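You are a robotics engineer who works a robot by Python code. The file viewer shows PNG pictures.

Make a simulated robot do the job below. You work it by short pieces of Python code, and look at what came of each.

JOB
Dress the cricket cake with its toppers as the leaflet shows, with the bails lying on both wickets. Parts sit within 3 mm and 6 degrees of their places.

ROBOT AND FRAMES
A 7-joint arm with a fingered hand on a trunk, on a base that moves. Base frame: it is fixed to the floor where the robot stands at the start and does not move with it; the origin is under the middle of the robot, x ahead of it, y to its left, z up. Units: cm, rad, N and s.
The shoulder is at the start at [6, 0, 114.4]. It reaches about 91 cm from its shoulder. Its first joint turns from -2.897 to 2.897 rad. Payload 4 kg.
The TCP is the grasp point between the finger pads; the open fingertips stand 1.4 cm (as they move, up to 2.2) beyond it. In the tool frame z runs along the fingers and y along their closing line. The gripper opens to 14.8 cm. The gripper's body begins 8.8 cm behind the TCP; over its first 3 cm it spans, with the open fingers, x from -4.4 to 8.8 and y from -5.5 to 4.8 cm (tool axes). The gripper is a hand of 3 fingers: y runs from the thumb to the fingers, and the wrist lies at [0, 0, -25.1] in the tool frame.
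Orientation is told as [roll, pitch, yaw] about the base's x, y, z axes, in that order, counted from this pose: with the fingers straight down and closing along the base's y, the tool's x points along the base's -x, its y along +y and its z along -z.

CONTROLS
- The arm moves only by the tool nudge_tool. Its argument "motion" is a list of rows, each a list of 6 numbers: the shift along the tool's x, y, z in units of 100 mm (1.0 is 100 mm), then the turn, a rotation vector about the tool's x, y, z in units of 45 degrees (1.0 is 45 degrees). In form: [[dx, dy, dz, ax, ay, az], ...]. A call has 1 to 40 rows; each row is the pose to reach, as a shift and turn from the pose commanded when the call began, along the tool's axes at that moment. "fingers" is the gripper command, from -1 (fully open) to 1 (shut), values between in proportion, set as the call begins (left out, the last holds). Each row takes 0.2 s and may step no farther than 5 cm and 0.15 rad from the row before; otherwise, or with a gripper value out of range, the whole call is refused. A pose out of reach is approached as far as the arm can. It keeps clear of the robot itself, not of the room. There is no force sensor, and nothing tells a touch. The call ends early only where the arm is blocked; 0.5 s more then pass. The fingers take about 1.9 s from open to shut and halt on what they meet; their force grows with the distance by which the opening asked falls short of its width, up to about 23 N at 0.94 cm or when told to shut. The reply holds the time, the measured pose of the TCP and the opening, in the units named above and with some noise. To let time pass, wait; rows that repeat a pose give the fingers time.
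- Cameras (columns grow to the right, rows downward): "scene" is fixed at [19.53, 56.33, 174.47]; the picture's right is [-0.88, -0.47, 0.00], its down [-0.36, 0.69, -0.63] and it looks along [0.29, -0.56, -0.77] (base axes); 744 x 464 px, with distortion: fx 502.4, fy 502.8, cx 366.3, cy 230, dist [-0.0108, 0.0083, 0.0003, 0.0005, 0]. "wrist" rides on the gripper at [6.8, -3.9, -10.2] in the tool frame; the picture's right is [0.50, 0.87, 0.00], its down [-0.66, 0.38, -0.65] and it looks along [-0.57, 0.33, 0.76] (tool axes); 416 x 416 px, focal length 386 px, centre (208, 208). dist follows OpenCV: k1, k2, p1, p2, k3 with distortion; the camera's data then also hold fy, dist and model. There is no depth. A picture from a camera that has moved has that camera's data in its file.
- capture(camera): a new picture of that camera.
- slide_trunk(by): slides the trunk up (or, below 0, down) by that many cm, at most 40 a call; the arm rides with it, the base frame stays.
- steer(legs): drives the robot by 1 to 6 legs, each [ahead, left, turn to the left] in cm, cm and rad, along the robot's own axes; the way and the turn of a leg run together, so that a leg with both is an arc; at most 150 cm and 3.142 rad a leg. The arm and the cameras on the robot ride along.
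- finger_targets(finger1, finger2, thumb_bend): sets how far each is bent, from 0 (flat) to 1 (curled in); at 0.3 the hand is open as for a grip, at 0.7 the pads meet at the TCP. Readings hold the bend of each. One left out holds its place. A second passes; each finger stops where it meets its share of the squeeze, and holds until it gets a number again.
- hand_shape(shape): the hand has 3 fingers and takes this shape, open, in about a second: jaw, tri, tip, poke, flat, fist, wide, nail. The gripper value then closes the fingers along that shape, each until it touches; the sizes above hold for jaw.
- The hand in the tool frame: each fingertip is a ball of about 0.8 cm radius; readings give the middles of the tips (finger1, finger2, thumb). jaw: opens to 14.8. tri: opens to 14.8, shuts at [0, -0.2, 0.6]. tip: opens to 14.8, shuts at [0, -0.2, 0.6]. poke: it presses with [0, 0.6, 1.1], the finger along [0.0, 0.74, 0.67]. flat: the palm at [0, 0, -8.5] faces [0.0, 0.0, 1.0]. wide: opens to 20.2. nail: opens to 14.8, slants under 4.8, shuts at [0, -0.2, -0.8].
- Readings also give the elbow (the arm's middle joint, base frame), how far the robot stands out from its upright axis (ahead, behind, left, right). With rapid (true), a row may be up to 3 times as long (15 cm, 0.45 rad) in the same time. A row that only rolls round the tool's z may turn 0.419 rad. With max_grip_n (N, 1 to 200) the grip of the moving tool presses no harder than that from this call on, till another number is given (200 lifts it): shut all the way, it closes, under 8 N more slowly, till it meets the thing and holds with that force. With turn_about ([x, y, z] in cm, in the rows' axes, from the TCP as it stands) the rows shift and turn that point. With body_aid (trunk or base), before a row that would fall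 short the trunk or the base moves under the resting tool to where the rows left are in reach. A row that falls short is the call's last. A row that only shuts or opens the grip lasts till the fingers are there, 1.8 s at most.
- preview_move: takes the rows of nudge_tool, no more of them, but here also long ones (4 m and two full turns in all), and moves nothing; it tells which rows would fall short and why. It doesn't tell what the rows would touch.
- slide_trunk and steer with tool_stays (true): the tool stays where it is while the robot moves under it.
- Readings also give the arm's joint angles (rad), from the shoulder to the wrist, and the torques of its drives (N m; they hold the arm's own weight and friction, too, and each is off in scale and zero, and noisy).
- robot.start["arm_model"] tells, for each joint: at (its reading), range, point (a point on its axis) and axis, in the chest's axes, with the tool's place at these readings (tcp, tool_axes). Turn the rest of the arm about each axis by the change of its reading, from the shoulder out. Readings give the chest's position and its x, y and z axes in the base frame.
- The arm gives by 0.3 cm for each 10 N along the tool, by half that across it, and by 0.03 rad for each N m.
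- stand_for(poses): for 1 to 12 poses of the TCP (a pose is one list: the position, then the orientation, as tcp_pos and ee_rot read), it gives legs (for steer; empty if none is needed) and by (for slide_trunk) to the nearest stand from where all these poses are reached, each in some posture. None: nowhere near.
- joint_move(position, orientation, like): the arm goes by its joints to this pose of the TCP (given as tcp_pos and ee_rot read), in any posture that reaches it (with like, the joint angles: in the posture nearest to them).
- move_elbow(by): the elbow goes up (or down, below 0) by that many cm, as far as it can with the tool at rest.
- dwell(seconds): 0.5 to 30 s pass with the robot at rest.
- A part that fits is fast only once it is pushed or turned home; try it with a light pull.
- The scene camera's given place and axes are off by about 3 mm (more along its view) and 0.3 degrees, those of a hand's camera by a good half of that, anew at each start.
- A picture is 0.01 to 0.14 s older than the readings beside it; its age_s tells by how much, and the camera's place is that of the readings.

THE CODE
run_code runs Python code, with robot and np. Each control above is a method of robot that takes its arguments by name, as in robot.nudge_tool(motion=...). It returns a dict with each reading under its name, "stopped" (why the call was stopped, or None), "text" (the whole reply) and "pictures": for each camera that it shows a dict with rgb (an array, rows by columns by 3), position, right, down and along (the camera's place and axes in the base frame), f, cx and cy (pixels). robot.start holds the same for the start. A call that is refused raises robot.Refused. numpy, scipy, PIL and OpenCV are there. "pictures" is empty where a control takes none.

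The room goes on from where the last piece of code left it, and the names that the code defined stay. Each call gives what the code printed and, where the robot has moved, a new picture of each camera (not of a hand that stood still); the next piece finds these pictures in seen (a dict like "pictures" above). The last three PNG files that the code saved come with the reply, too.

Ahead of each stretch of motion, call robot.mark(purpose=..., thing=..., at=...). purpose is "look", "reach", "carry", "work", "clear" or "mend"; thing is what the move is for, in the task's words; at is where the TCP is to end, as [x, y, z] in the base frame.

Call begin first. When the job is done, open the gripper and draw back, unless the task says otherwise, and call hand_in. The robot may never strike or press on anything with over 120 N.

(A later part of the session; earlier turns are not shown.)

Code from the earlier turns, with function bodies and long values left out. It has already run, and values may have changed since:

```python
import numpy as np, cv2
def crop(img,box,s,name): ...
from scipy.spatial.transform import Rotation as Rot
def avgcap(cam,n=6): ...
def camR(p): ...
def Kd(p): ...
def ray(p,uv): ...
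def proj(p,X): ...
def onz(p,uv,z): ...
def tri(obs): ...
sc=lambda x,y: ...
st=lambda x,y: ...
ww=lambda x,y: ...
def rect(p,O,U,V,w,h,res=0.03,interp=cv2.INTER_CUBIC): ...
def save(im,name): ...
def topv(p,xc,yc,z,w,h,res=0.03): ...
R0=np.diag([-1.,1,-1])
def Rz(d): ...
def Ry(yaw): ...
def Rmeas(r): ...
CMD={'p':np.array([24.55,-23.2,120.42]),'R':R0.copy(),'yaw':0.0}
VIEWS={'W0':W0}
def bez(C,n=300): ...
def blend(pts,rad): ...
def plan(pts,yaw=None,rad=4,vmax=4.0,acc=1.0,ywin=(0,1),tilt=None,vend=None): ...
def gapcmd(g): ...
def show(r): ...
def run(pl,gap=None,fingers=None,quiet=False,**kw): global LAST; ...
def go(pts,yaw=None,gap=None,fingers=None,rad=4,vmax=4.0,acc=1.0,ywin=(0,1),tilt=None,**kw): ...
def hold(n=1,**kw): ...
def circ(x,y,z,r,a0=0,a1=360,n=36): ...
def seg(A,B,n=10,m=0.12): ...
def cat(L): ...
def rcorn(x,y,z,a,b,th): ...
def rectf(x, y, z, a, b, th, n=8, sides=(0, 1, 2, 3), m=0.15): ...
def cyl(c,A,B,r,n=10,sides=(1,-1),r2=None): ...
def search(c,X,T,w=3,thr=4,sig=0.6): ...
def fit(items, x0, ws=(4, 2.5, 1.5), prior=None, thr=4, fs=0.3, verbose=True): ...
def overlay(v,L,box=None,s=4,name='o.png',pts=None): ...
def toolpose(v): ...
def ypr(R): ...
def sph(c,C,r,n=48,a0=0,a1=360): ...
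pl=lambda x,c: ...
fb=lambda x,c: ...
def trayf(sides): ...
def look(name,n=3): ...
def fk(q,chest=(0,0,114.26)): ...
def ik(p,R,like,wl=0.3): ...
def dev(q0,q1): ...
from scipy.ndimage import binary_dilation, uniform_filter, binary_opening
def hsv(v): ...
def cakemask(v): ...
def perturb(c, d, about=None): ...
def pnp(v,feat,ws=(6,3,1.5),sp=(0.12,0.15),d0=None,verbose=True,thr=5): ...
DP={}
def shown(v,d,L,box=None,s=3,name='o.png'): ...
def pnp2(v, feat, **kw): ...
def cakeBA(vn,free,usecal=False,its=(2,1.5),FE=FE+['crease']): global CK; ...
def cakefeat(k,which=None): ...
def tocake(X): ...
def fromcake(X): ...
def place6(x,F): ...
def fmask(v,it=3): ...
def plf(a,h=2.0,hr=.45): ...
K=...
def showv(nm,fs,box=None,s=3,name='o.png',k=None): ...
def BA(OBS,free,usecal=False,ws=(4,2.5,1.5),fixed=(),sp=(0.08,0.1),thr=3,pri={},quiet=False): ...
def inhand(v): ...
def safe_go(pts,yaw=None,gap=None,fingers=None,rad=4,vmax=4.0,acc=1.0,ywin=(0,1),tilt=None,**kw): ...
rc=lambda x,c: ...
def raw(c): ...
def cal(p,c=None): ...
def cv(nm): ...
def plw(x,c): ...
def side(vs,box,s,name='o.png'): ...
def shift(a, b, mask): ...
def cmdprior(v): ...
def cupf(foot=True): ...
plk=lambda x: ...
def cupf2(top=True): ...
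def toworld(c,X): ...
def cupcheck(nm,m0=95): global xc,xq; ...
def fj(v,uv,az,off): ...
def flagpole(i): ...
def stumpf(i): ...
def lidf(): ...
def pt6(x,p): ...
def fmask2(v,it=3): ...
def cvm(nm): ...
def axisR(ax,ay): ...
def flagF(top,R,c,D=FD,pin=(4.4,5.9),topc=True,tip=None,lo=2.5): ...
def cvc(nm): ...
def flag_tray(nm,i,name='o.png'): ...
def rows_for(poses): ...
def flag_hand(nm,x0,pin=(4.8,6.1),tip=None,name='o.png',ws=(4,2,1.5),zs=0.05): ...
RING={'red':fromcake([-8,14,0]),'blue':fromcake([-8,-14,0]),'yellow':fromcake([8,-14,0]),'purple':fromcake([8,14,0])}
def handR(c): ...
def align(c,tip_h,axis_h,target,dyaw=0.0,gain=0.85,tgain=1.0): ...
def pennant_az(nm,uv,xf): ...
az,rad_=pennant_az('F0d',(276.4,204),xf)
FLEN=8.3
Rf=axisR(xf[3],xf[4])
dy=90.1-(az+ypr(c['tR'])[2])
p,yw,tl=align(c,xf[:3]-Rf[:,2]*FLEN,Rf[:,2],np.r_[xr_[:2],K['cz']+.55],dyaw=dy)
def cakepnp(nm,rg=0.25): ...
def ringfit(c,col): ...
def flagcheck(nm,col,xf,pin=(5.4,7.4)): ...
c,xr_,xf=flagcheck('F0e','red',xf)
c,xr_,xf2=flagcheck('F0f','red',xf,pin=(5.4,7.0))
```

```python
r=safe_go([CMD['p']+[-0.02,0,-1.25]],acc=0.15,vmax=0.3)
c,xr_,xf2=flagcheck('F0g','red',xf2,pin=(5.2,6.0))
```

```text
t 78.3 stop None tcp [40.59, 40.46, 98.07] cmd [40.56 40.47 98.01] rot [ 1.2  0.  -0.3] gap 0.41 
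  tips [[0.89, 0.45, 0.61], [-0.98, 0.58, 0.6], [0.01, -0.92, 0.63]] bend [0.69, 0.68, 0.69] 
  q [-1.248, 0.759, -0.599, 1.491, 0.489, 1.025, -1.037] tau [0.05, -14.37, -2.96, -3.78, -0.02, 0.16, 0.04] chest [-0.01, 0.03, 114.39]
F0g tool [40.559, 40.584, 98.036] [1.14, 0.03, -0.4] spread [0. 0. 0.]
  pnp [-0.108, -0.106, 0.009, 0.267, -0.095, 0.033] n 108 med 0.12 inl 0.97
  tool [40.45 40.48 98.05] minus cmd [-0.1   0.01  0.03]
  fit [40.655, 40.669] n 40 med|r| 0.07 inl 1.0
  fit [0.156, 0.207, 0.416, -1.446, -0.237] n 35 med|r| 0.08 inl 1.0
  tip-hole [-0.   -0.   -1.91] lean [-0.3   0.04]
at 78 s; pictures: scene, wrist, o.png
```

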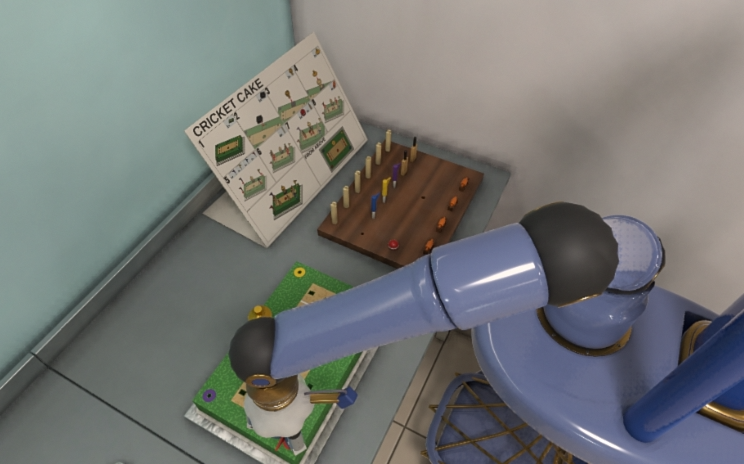

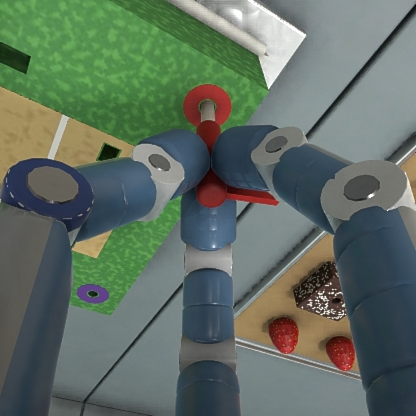

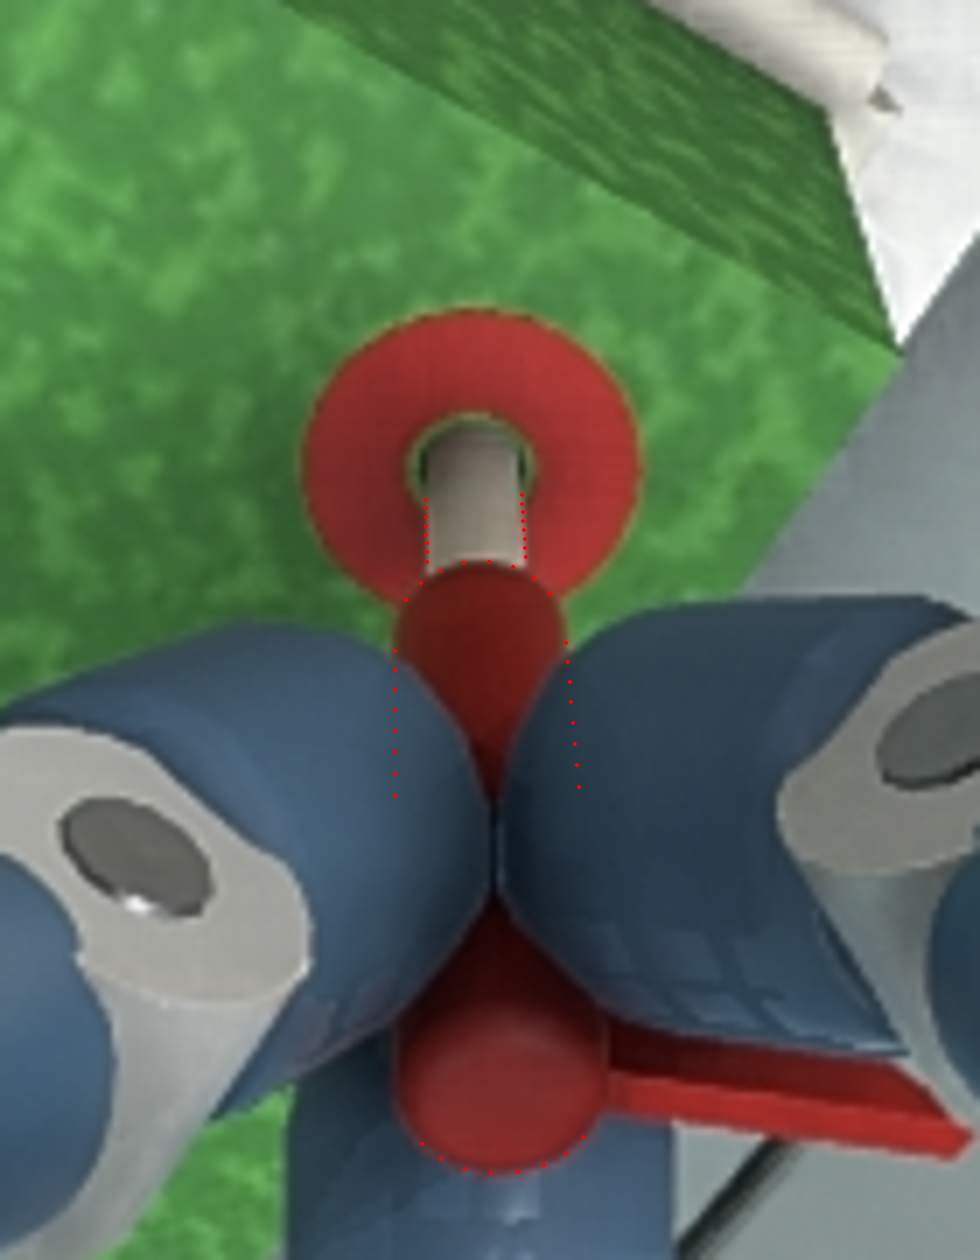

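```python
r=safe_go([CMD['p']+[0,0,-.45]],acc=0.15,vmax=0.3)
c,xr_,xf2=flagcheck('F0h','red',xf2,pin=(5.1,5.6))
```

```text
t 79.6 stop None tcp [40.53, 40.53, 97.87] cmd [40.56 40.47 97.56] rot [ 1.3 -0.1 -0.5] gap 0.47 
  tips [[0.89, 0.45, 0.61], [-0.98, 0.58, 0.6], [-0.03, -0.84, 0.45]] bend [0.69, 0.68, 0.69] 
  q [-1.246, 0.763, -0.597, 1.489, 0.489, 1.021, -1.037] tau [-0.11, -11.22, -1.77, -1.99, -0.01, 0.11, 0.05] chest [-0.05, -0.01, 114.4]
F0h tool [40.566, 40.585, 97.992] [1.23, -0.13, -0.53] spread [0. 0. 0.]
  pnp [-0.086, -0.054, -0.043, 0.298, -0.077, 0.165] n 109 med 0.11 inl 0.95
  tool [40.48 40.53 97.95] minus cmd [-0.08  0.06  0.39]
  fit [40.655, 40.668] n 40 med|r| 0.08 inl 1.0
  fit [0.218, 0.276, 0.418, -2.296, 0.366] n 35 med|r| 0.08 inl 1.0
  tip-hole [ 0.02  0.01 -2.  ] lean [0.16 0.77]
at 80 s; pictures: scene, wrist, o.png
```

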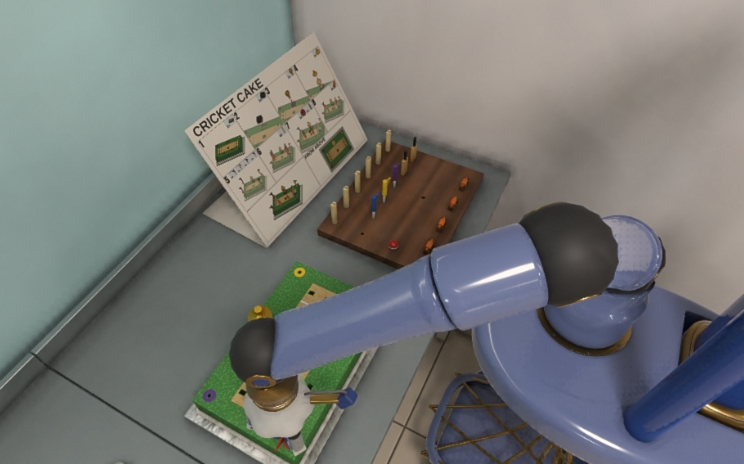

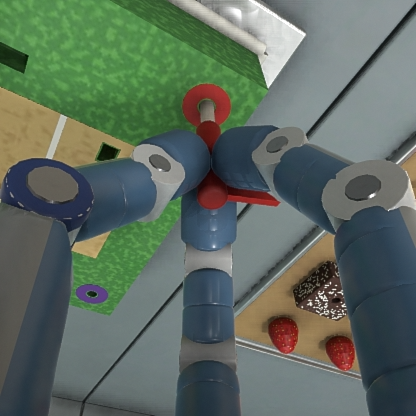

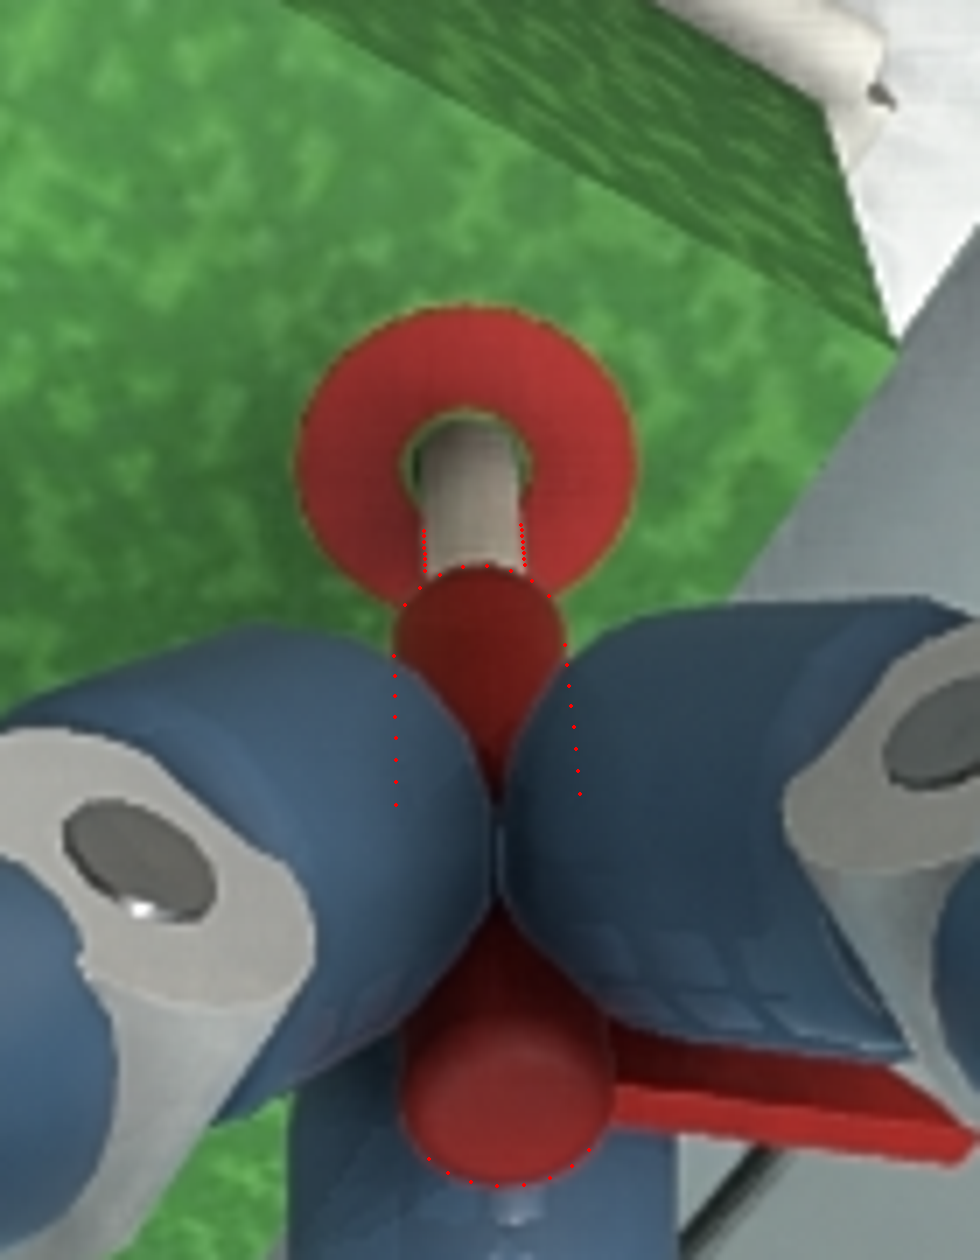

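```python
r=safe_go([[CMD['p'][0],CMD['p'][1],98.17]],acc=0.15,vmax=0.3)
c,xr_,xf2=flagcheck('F0i','red',xf2,pin=(5.1,5.8))
side([VIEWS['F0g'],VIEWS['F0h'],VIEWS['F0i']],(170,70,250,220),6,'o.png')
crop(VIEWS['W22']['rgb'][::-1,::-1].copy(),(306,0,416,110),10,'o2.png')
```

```text
t 80.9 stop None tcp [40.61, 40.48, 98.15] cmd [40.56 40.47 98.17] rot [ 1.1 -0.1 -0.4] gap 0.47 
  tips [[0.89, 0.45, 0.61], [-0.98, 0.58, 0.6], [-0.03, -0.84, 0.45]] bend [0.69, 0.68, 0.69] 
  q [-1.246, 0.757, -0.597, 1.487, 0.483, 1.028, -1.035] tau [0.2, -14.01, -2.88, -3.95, 0.06, 0.18, 0.05] chest [-0.01, 0.03, 114.39]
F0i tool [40.457, 40.663, 98.198] [1.15, -0.06, -0.43] spread [0. 0. 0.]
  pnp [0.046, -0.156, -0.022, 0.134, -0.137, 0.067] n 112 med 0.13 inl 0.94
  tool [40.5  40.51 98.18] minus cmd [-0.05  0.03  0.01]
  fit [40.652, 40.664] n 40 med|r| 0.06 inl 1.0
  fit [0.162, 0.234, 0.427, -1.823, 0.128] n 35 med|r| 0.07 inl 1.0
  tip-hole [ 0.02 -0.01 -1.77] lean [-0.07  0.54]
at 81 s; pictures: scene, wrist, o.png, o2.png
```

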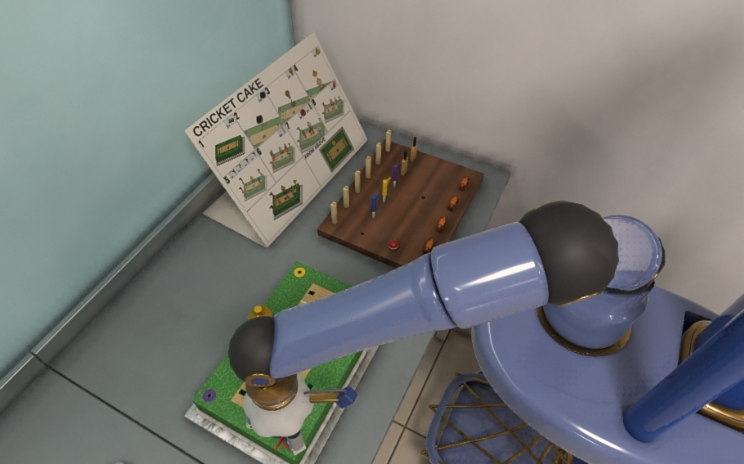

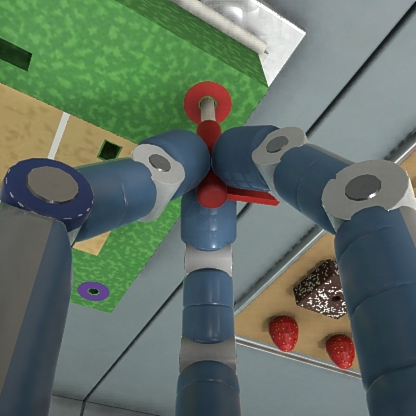

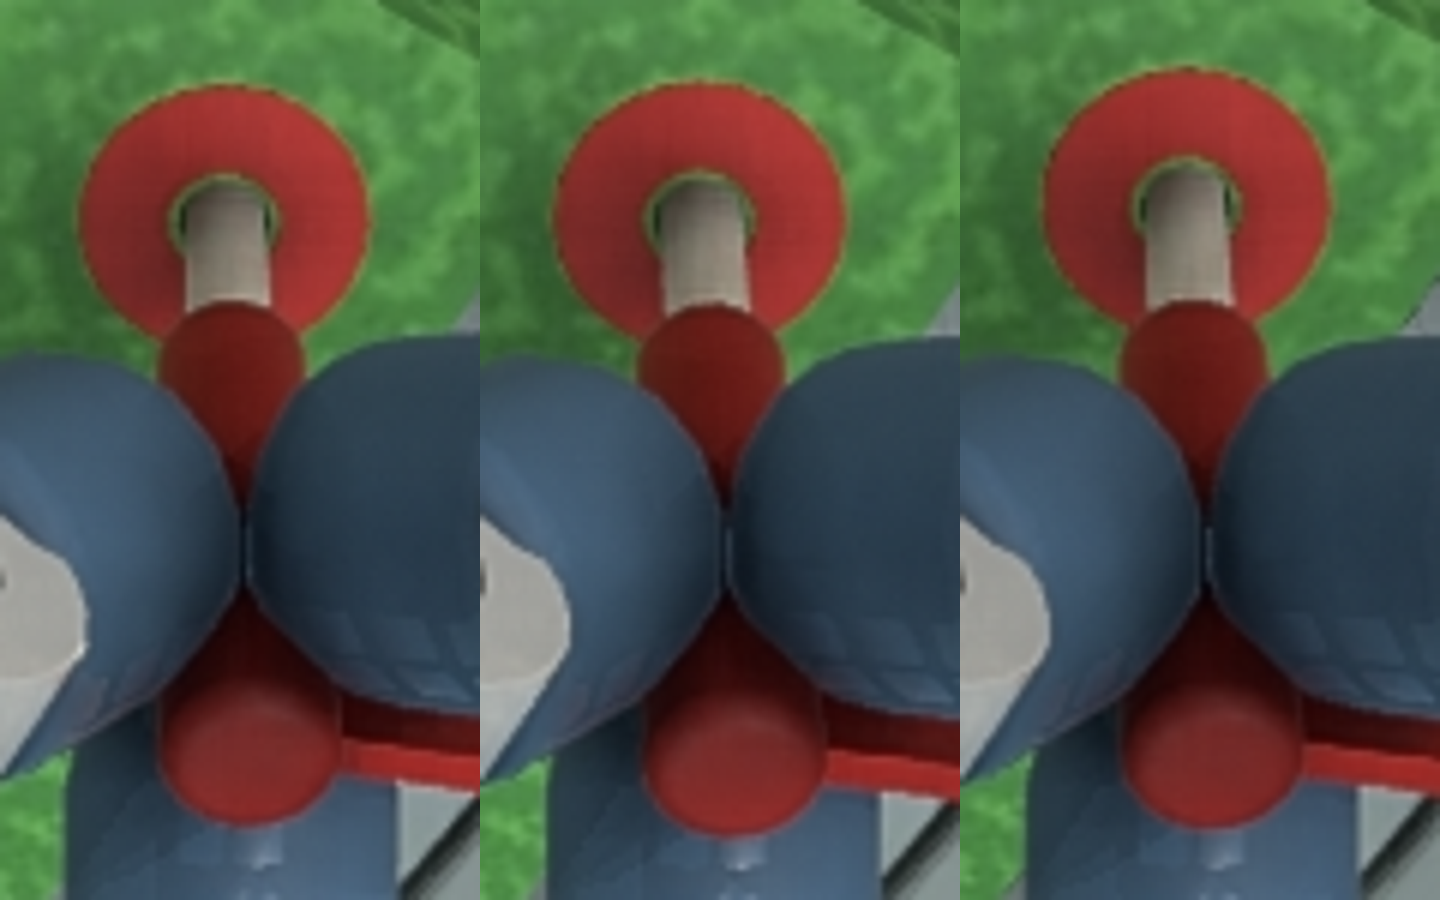

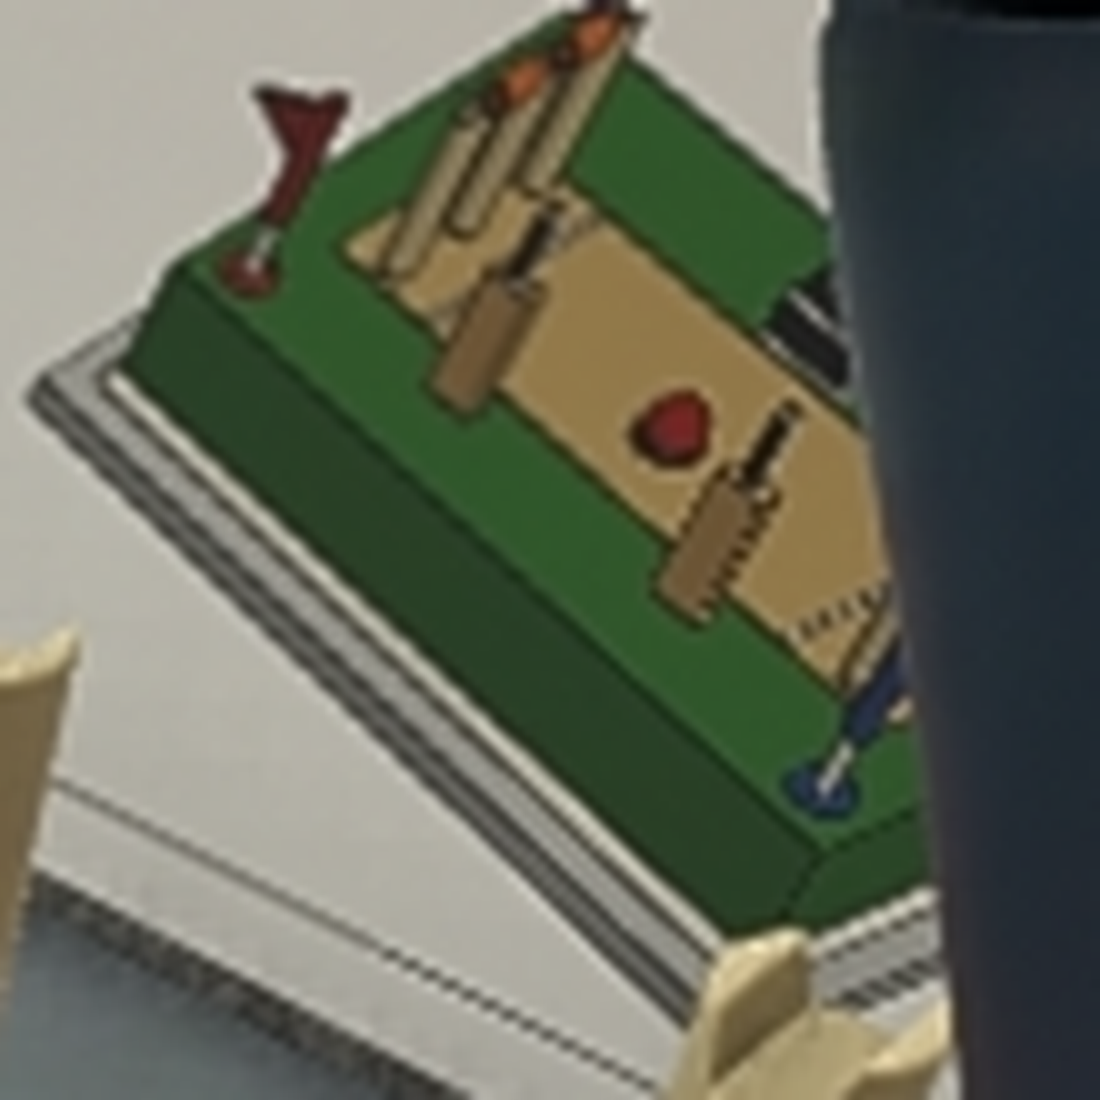

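```python
r=safe_go([[CMD['p'][0],CMD['p'][1],97.92]],acc=0.15,vmax=0.3,quiet=True)
robot.mark(purpose='clear',thing='red flag',at=CMD['p'].tolist())
r=hold(1,gap=2.6)
def pennF(top,R,az,th=.14):
    # upper edges of the pennant, from the pole outwards
    L=[]
    for s in (1,-1):
        A=np.array([.7,s*th,-.37]);B=np.array([2.8,s*th,-1.25]); L.append(seg(top+R@Rz(az)@A,top+R@Rz(az)@B,10,0))
    return cat(L)
def flagfinal(nm,col,xf,az0):
    look(nm); c=cakepnp(nm); c=dict(c); c['mask']=fmask2(c,2)
    top=toworld(c,xf[:3]); top[2]=K['cz']+6.35
    fn=lambda x,c: flagF(x[:3],axisR(x[3],x[4]),c,pin=(5.1,5.9),lo=2.4)
    x=fit([(c,fn)],np.r_[top,0,0],ws=(7,4,2,1.5),prior=lambda x:[(x[2]-top[2])/.15*.3])
    print('  top rel ring',np.round(x[:3]-RING[col],2),'lean',x[3:])
    overlay(c,[fn(x,c),pennF(x[:3],axisR(x[3],x[4]),az0)],(120,60,310,260),6,'o.png'); return x
xr0=flagfinal('F0j','red',xf2,90)
```

```text
t 83.3 stop None tcp [40.6, 40.48, 98.04] cmd [40.56 40.47 97.92] rot [ 1.1 -0.1 -0.4] gap 2.44 
  tips [[1.81, 1.17, 0.66], [-1.8, 0.98, 0.65], [0.03, -2.1, 0.68]] bend [0.63, 0.63, 0.63] 
  q [-1.244, 0.759, -0.595, 1.489, 0.485, 1.023, -1.035] tau [0.01, -14.23, -3.19, -3.69, 0.0, 0.11, 0.07] chest [-0.02, 0.03, 114.39]
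F0j tool [40.498, 40.528, 98.017] [1.2, -0.11, -0.47] spread [0. 0. 0.]
  pnp [-0.02, -0.032, -0.05, 0.13, -0.03, 0.087] n 125 med 0.11 inl 0.96
  tool [40.48 40.5  97.97] minus cmd [-0.08  0.02  0.05]
  fit [40.679, 40.975, 98.537, -2.227, 0.027] n 49 med|r| 0.09 inl 1.0
  top rel ring [0.03 0.31 6.46] lean [-2.23  0.03]
at 83 s; pictures: scene, wrist, o.png
```

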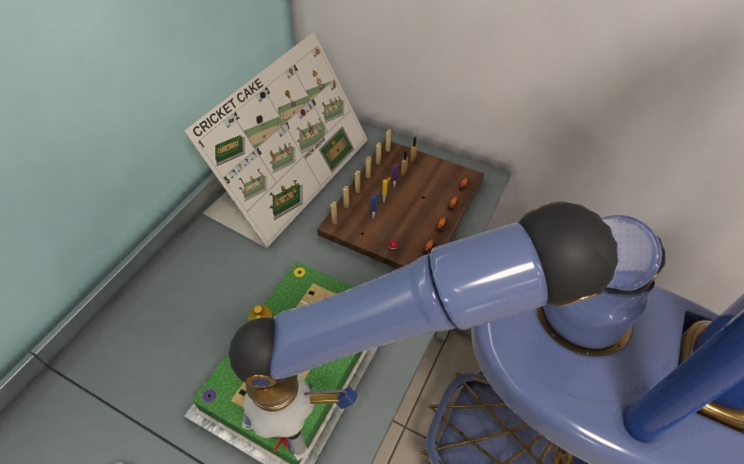

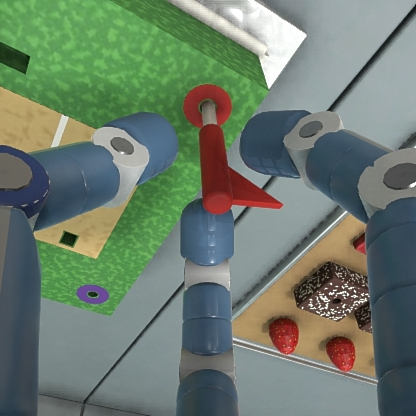

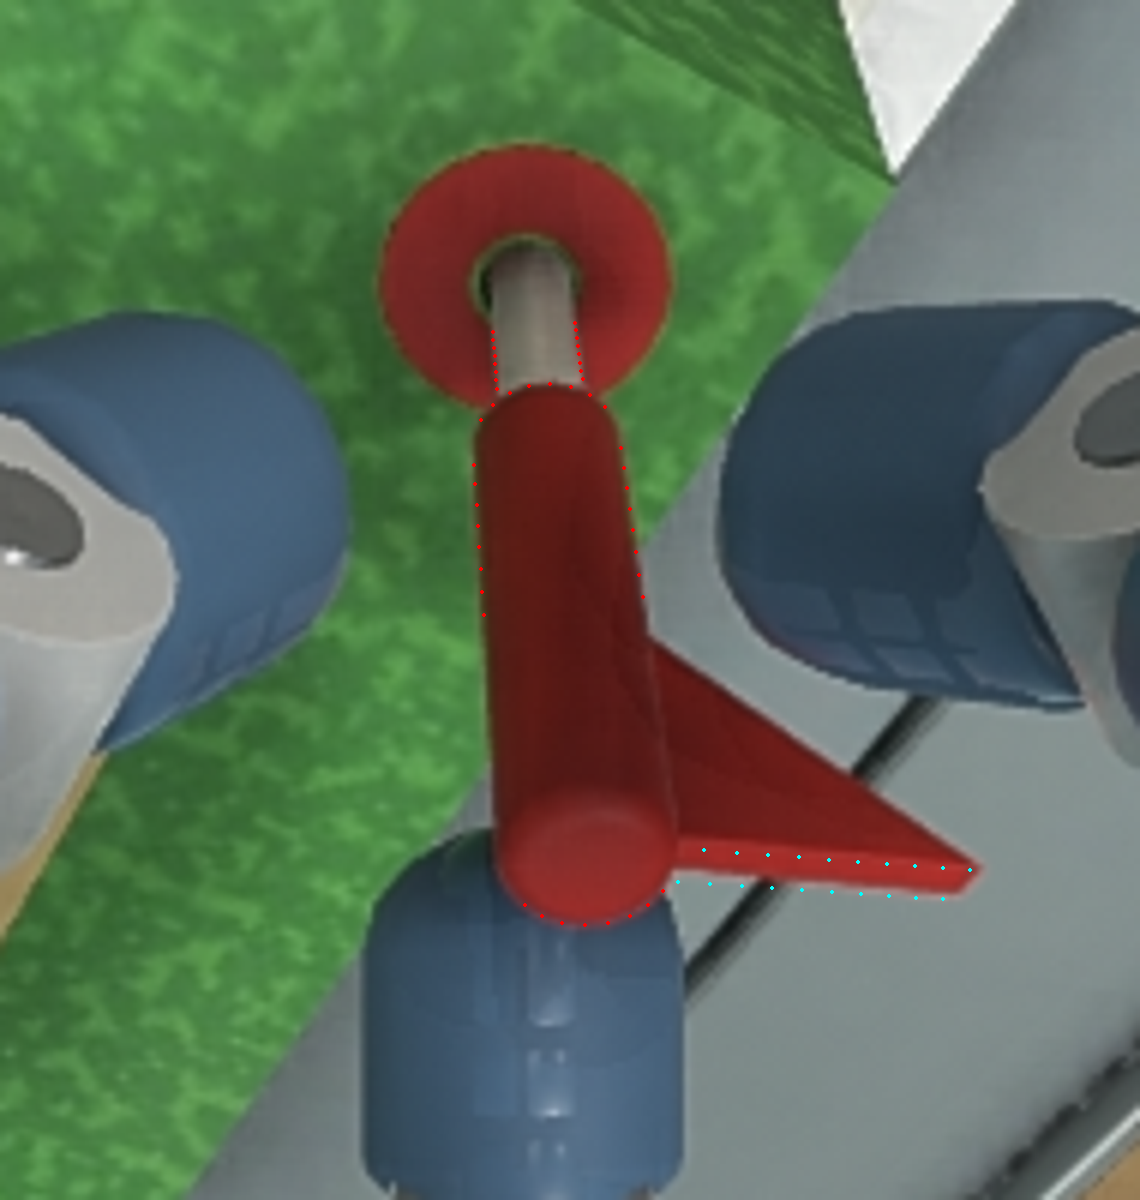

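```python
def fmask2(v,it=3):
    H,S_,V=hsv(v); return binary_dilation(binary_opening((H>190)&(H<212)&(S_>0.3)&(S_<0.66),iterations=2),iterations=it)
robot.mark(purpose='reach',thing='blue flag',at=[51.85,-9.85,94.35])
p=CMD['p']
r=safe_go([[p[0],p[1],104],[51.85,-9.88,103],[51.85,-9.88,97.3]],yaw=-60,tilt=[0,0,0],rad=[3,4.5],ywin=(.07,.9))
look('F1a'); x=flag_tray('F1a',1); print('hole',x[:2]-axisR(x[2],x[3])[:2,2]*6.5)
```

```text
t 87.6 stop None tcp [51.79, -9.97, 97.01] cmd [51.85 -9.88 97.3 ] rot [ -0.2   0.  -60. ] gap 2.46 
  tips [[1.81, 1.17, 0.66], [-1.8, 0.98, 0.65], [0.03, -2.1, 0.68]] bend [0.63, 0.63, 0.63] 
  q [-0.417, 0.721, -0.873, 1.763, 0.653, 0.976, -1.241] tau [-0.37, -12.47, -4.04, -3.22, 0.07, 0.06, 0.01] chest [0.0, 0.01, 114.34]
F1a tool [51.763, -9.788, 97.288] [-0.27, 0.11, -60.0] spread [0. 0. 0.]
  fit [51.917, -10.016, 1.793, 1.308] n 46 med|r| 0.25 inl 0.87
hole [51.77 -9.81]
at 88 s; pictures: scene, wrist, o.png
```

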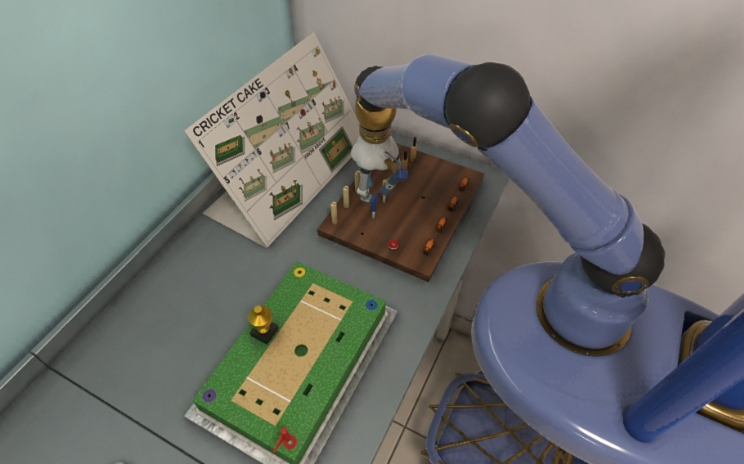

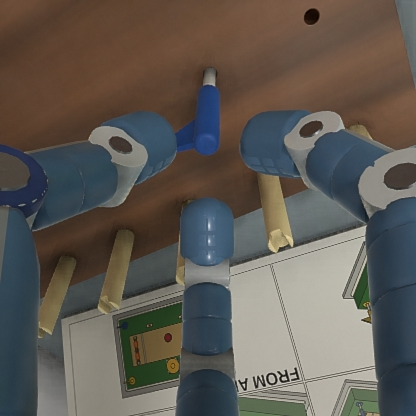

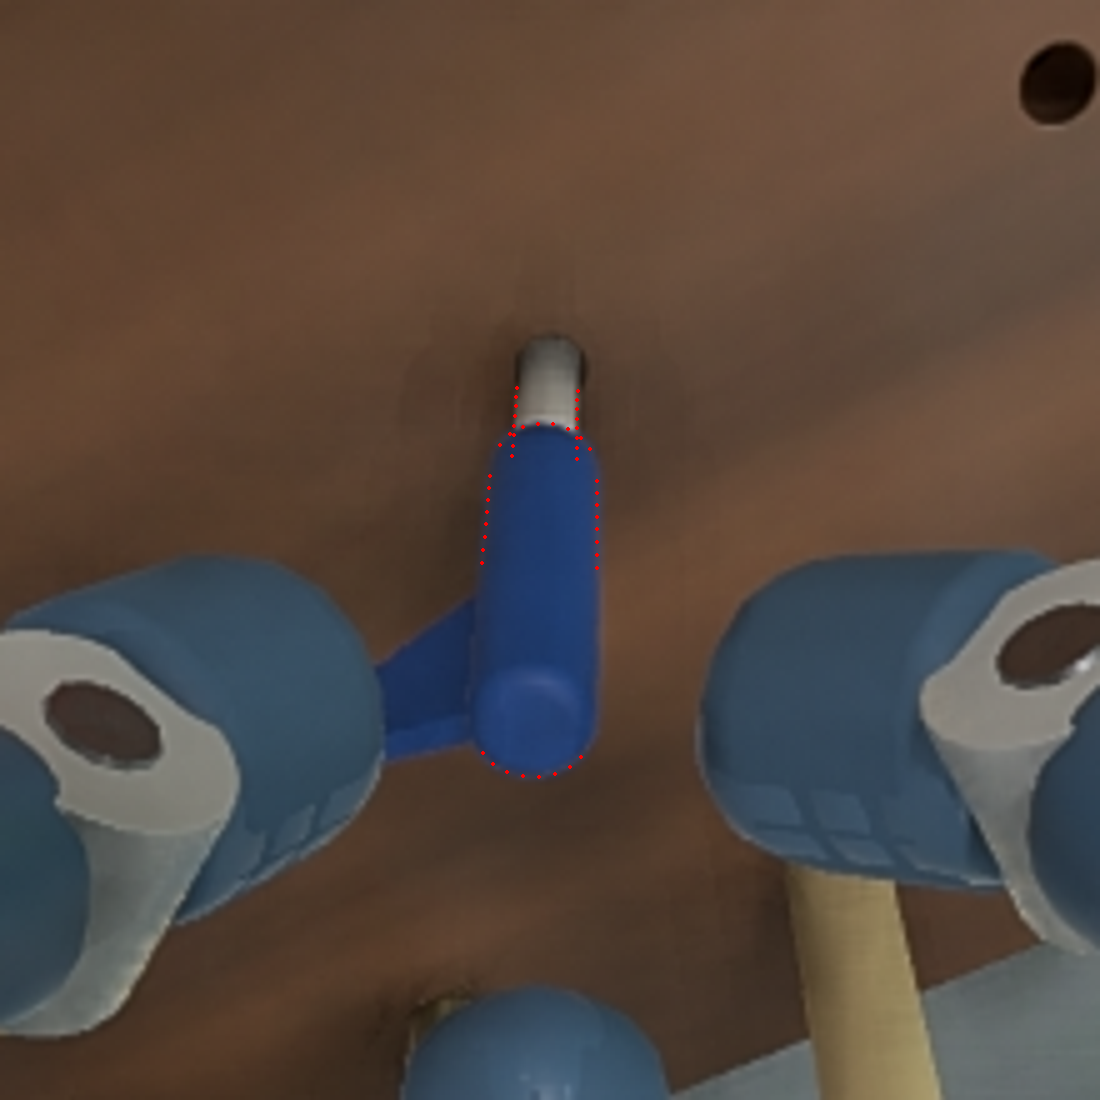

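```python
r=safe_go([[51.77,-9.74,94.35]],acc=0.5,quiet=True)
r=hold(1,fingers=1.0,max_grip_n=12)
look('F1c'); xf=flag_hand('F1c',[0.2,-0.05,0.47,0,0])
```

```text
t 90.5 stop None tcp [51.73, -9.77, 94.25] cmd [51.77 -9.74 94.35] rot [ -0.1  -0.1 -60. ] gap 0.88 
  tips [[0.9, 0.68, 0.44], [-0.78, 0.55, 0.46], [0.01, -1.11, 0.55]] bend [0.69, 0.7, 0.67] 
  q [-0.403, 0.773, -0.843, 1.784, 0.71, 0.92, -1.279] tau [-0.17, -12.63, -4.28, -2.99, -0.04, 0.12, 0.05] chest [-0.01, 0.02, 114.37]
F1c tool [51.816, -9.715, 94.39] [-0.23, -0.05, -59.97] spread [0. 0. 0.]
  fit [-0.072, -0.101, 0.481, 0.579, -0.471] n 35 med|r| 0.18 inl 0.91
at 91 s; pictures: scene, wrist, o.png
```

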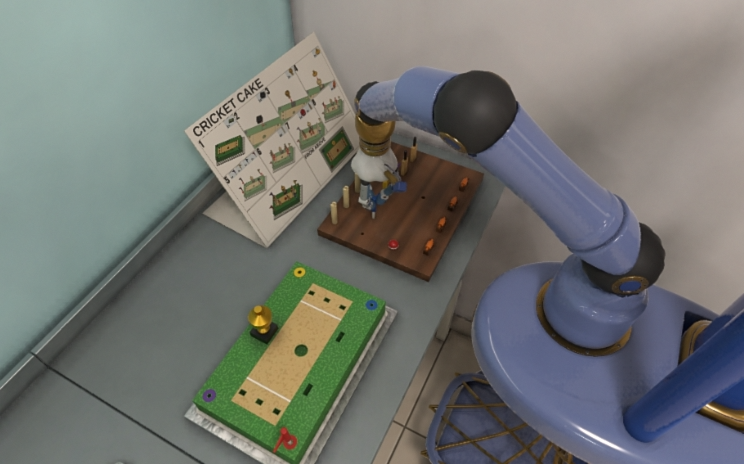

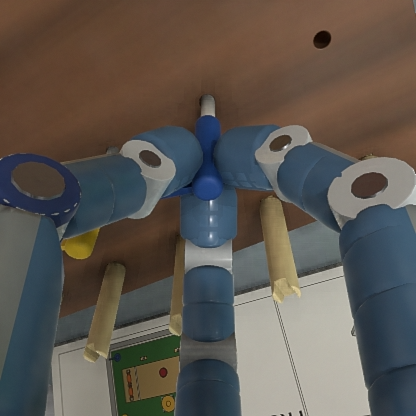

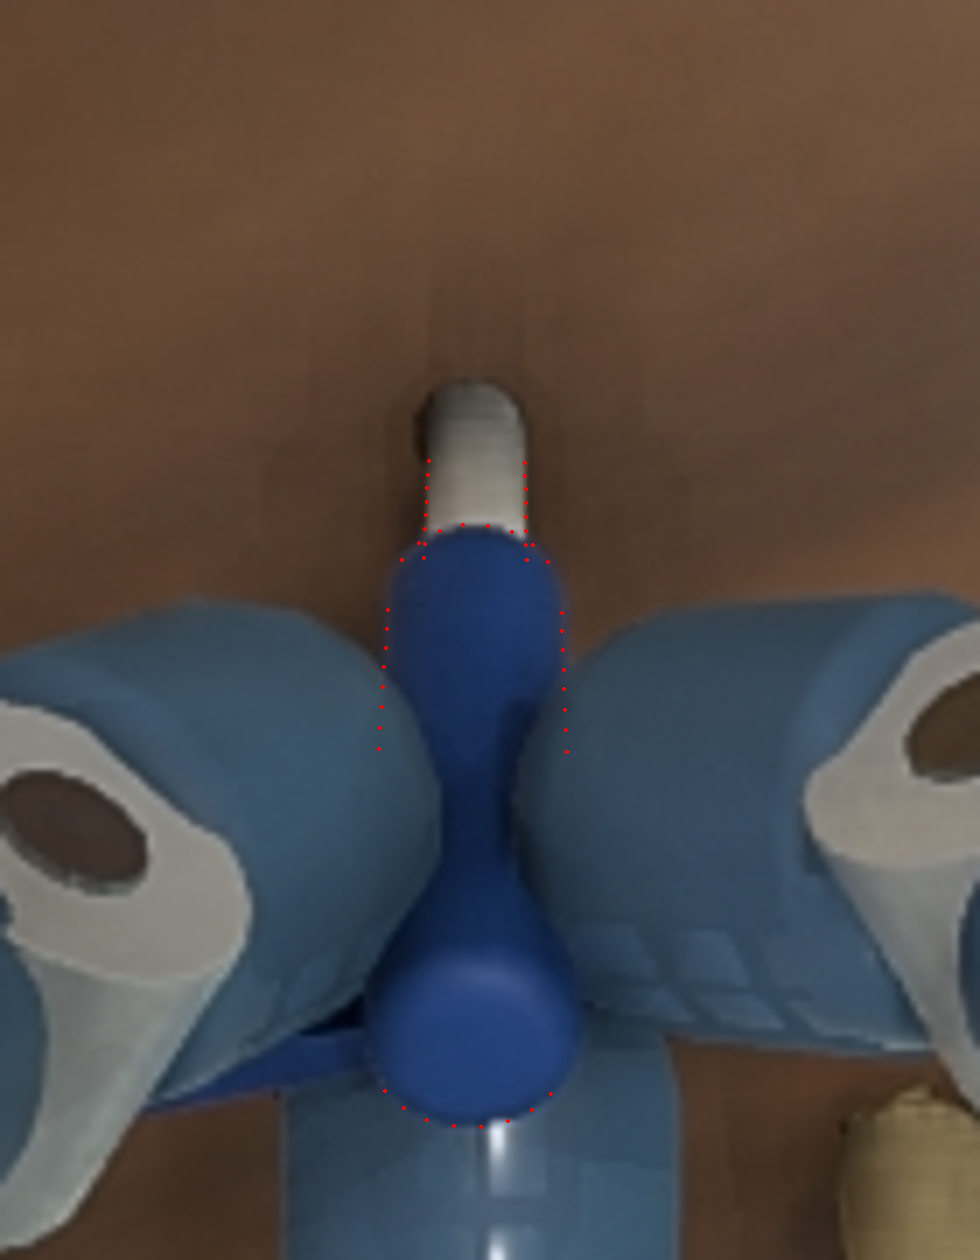

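```python
robot.mark(purpose='carry',thing='blue flag',at=[40.8,12.6,98.0])
p=CMD['p']
r=safe_go([[p[0],p[1],103.3],[40.8,12.6,103.3],[40.8,12.6,101.1]],rad=[4.5,2.1])
c,xr_,xf=flagcheck('F1d','blue',xf)
Sx=avgcap('scene',6); crop(Sx['rgb'],(330,230,420,330),10,'s.png')
h=cal(inhand(VIEWS['F1d'])); h['done']=True; overlay(h,[pennF(xf[:3],axisR(xf[3],xf[4]),-30)],(130,150,240,220),12,'o2.png')
```

```text
t 93.4 stop None tcp [40.87, 12.62, 101.11] cmd [ 40.8  12.6 101.1] rot [ -0.2  -0.1 -60. ] gap 0.89 
  tips [[0.9, 0.68, 0.44], [-0.74, 0.38, 0.53], [0.01, -1.11, 0.55]] bend [0.69, 0.7, 0.67] 
  q [-1.258, 0.426, -1.075, 2.11, 0.487, 0.881, -0.625] tau [0.42, -8.32, -2.71, -3.25, 0.0, 0.09, 0.01] chest [-0.01, 0.03, 114.35]
F1d tool [40.644, 12.796, 101.105] [-0.22, -0.08, -59.93] spread [0. 0. 0.]
  pnp [0.115, -0.12, 0.004, -0.06, -0.038, -0.027] n 116 med 0.12 inl 0.94
  tool [ 40.76  12.68 101.11] minus cmd [-0.04  0.08  0.01]
  fit [40.702, 12.657] n 40 med|r| 0.1 inl 1.0
  fit [-0.071, -0.095, 0.482, 1.047, -0.326] n 39 med|r| 0.14 inl 0.97
  tip-hole [0.08 0.04 1.22] lean [-0.96 -0.  ]
at 93 s; pictures: scene, wrist, o.png, s.png, o2.png
```

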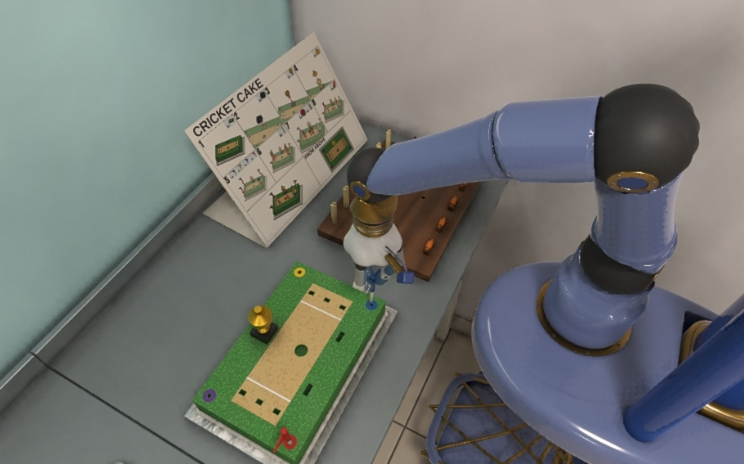

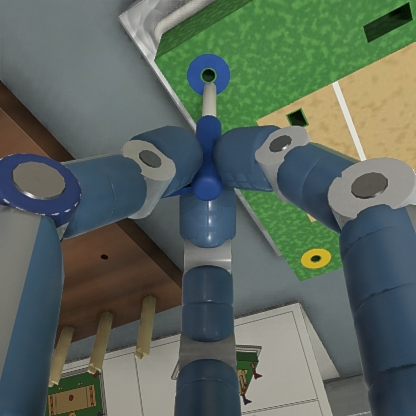

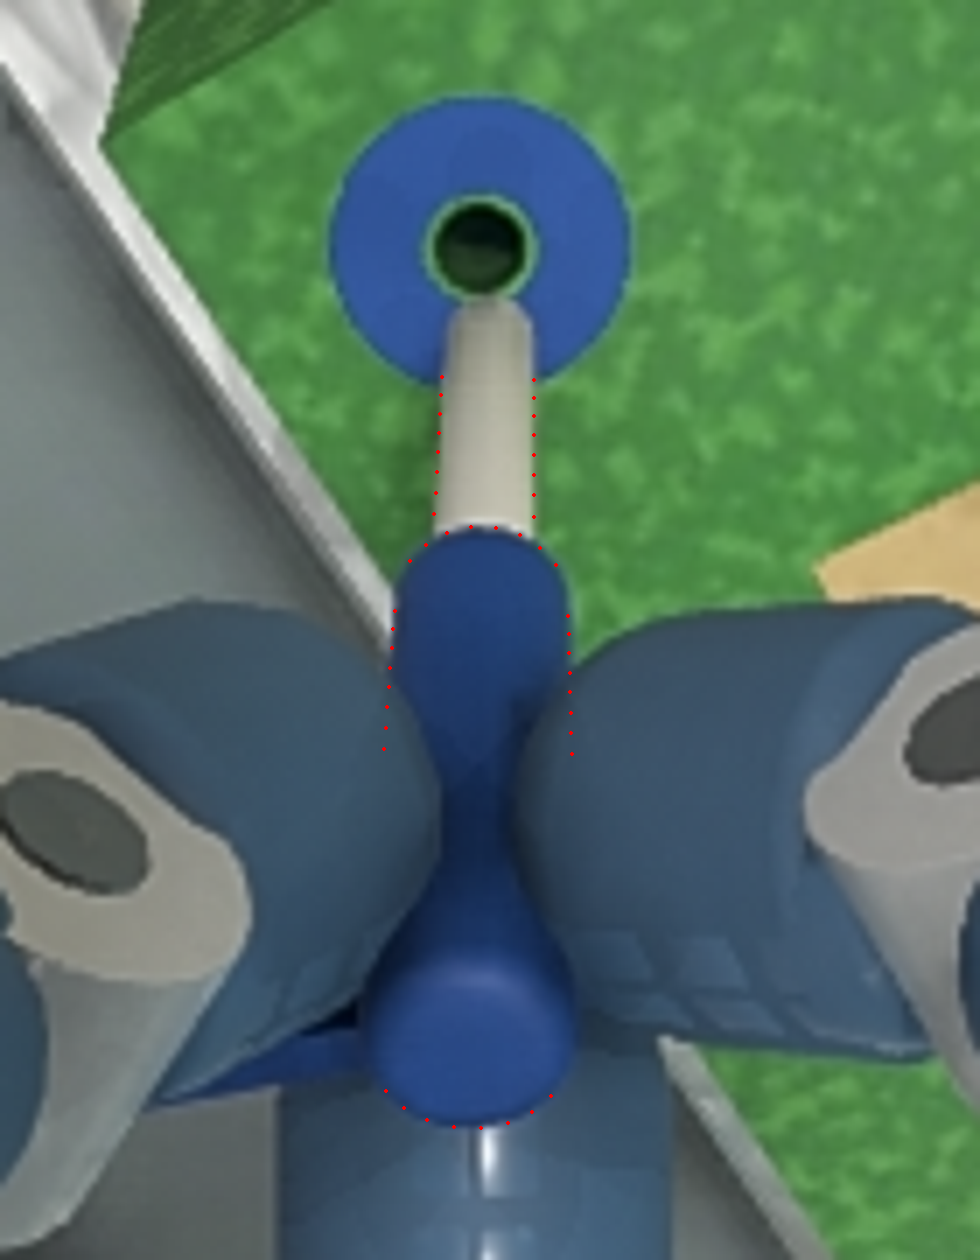

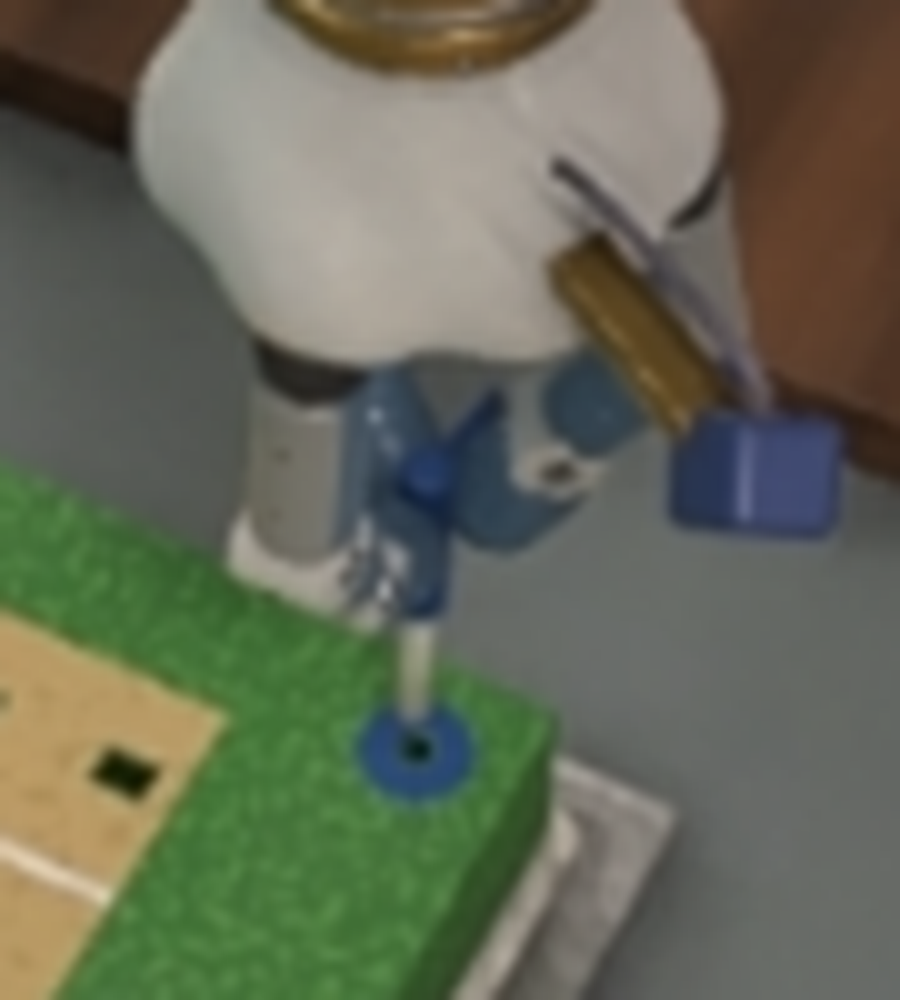

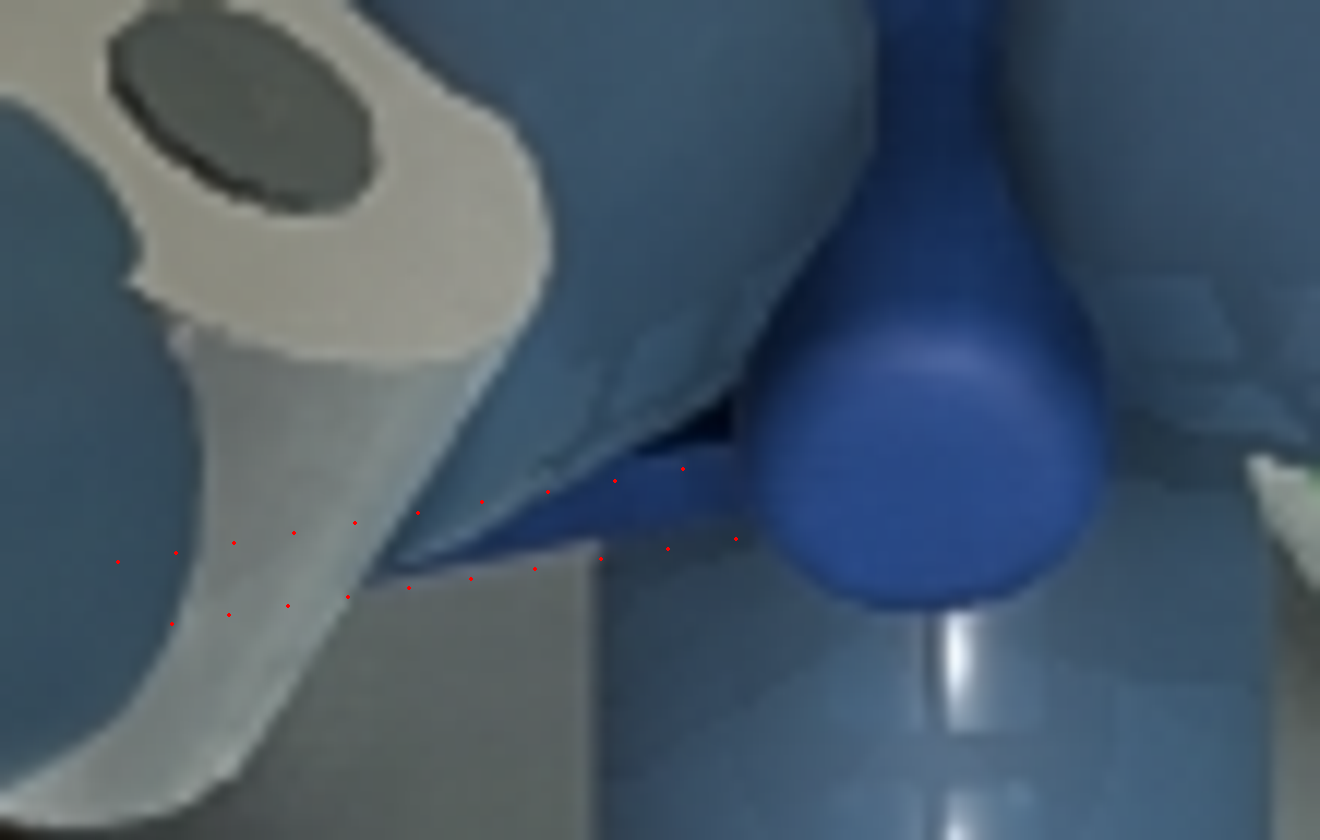

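```python
xt=flag_hand('F0e',np.array([0.181,0.189,0.41,-1.58,0]),pin=(5.4,7.4),tip=(8.27,.2),ws=(1.5,1.2))
xf=flag_hand('F1d',np.r_[xf[0]+.06,xf[1]+.035,0.38,xf[3:]],pin=(5.4,7.4),tip=(8.27,.2),ws=(2,1.2))
Rf=axisR(xf[3],xf[4])
p,yw,tl=align(c,xf[:3]-Rf[:,2]*FLEN,Rf[:,2],np.r_[xr_[:2],K['cz']+.5])
r=safe_go([p],yaw=yw,tilt=tl,acc=0.3)
c,xr_,xf=flagcheck('F1e','blue',xf)
```

```text
fit [0.26, 0.235, 0.313, -1.912, 0.515] n 41 med|r| 0.1 inl 0.98
  fit [0.051, -0.02, 0.316, 0.576, 0.425] n 43 med|r| 0.14 inl 0.98
  tip [ -7.91 -13.98   1.05] err [-0.09 -0.03 -0.55] lean [-0.42  0.18  0.  ] dyaw 0.0
t 94.4 stop None tcp [40.81, 12.54, 100.51] cmd [ 40.75  12.63 100.55] rot [ -0.2  -0.1 -60. ] gap 0.89 
  tips [[0.9, 0.68, 0.44], [-0.74, 0.38, 0.53], [0.01, -1.11, 0.55]] bend [0.69, 0.7, 0.67] 
  q [-1.248, 0.433, -1.061, 2.119, 0.499, 0.867, -0.635] tau [-0.07, -8.09, -2.65, -3.34, 0.03, 0.1, 0.01] chest [-0.01, 0.03, 114.35]
F1e tool [40.579, 12.624, 100.579] [-0.16, -0.09, -59.99] spread [0. 0. 0.]
  pnp [0.095, -0.023, -0.011, -0.049, 0.022, 0.079] n 117 med 0.12 inl 0.95
  tool [ 40.67  12.6  100.57] minus cmd [-0.07 -0.03  0.02]
  fit [40.702, 12.659] n 40 med|r| 0.12 inl 1.0
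  fit [0.053, -0.028, 0.323, 0.67, 0.43] n 38 med|r| 0.1 inl 0.95
  tip-hole [ 0.01 -0.04  0.52] lean [-0.25 -0.51]
at 94 s; pictures: scene, wrist, o.png
```

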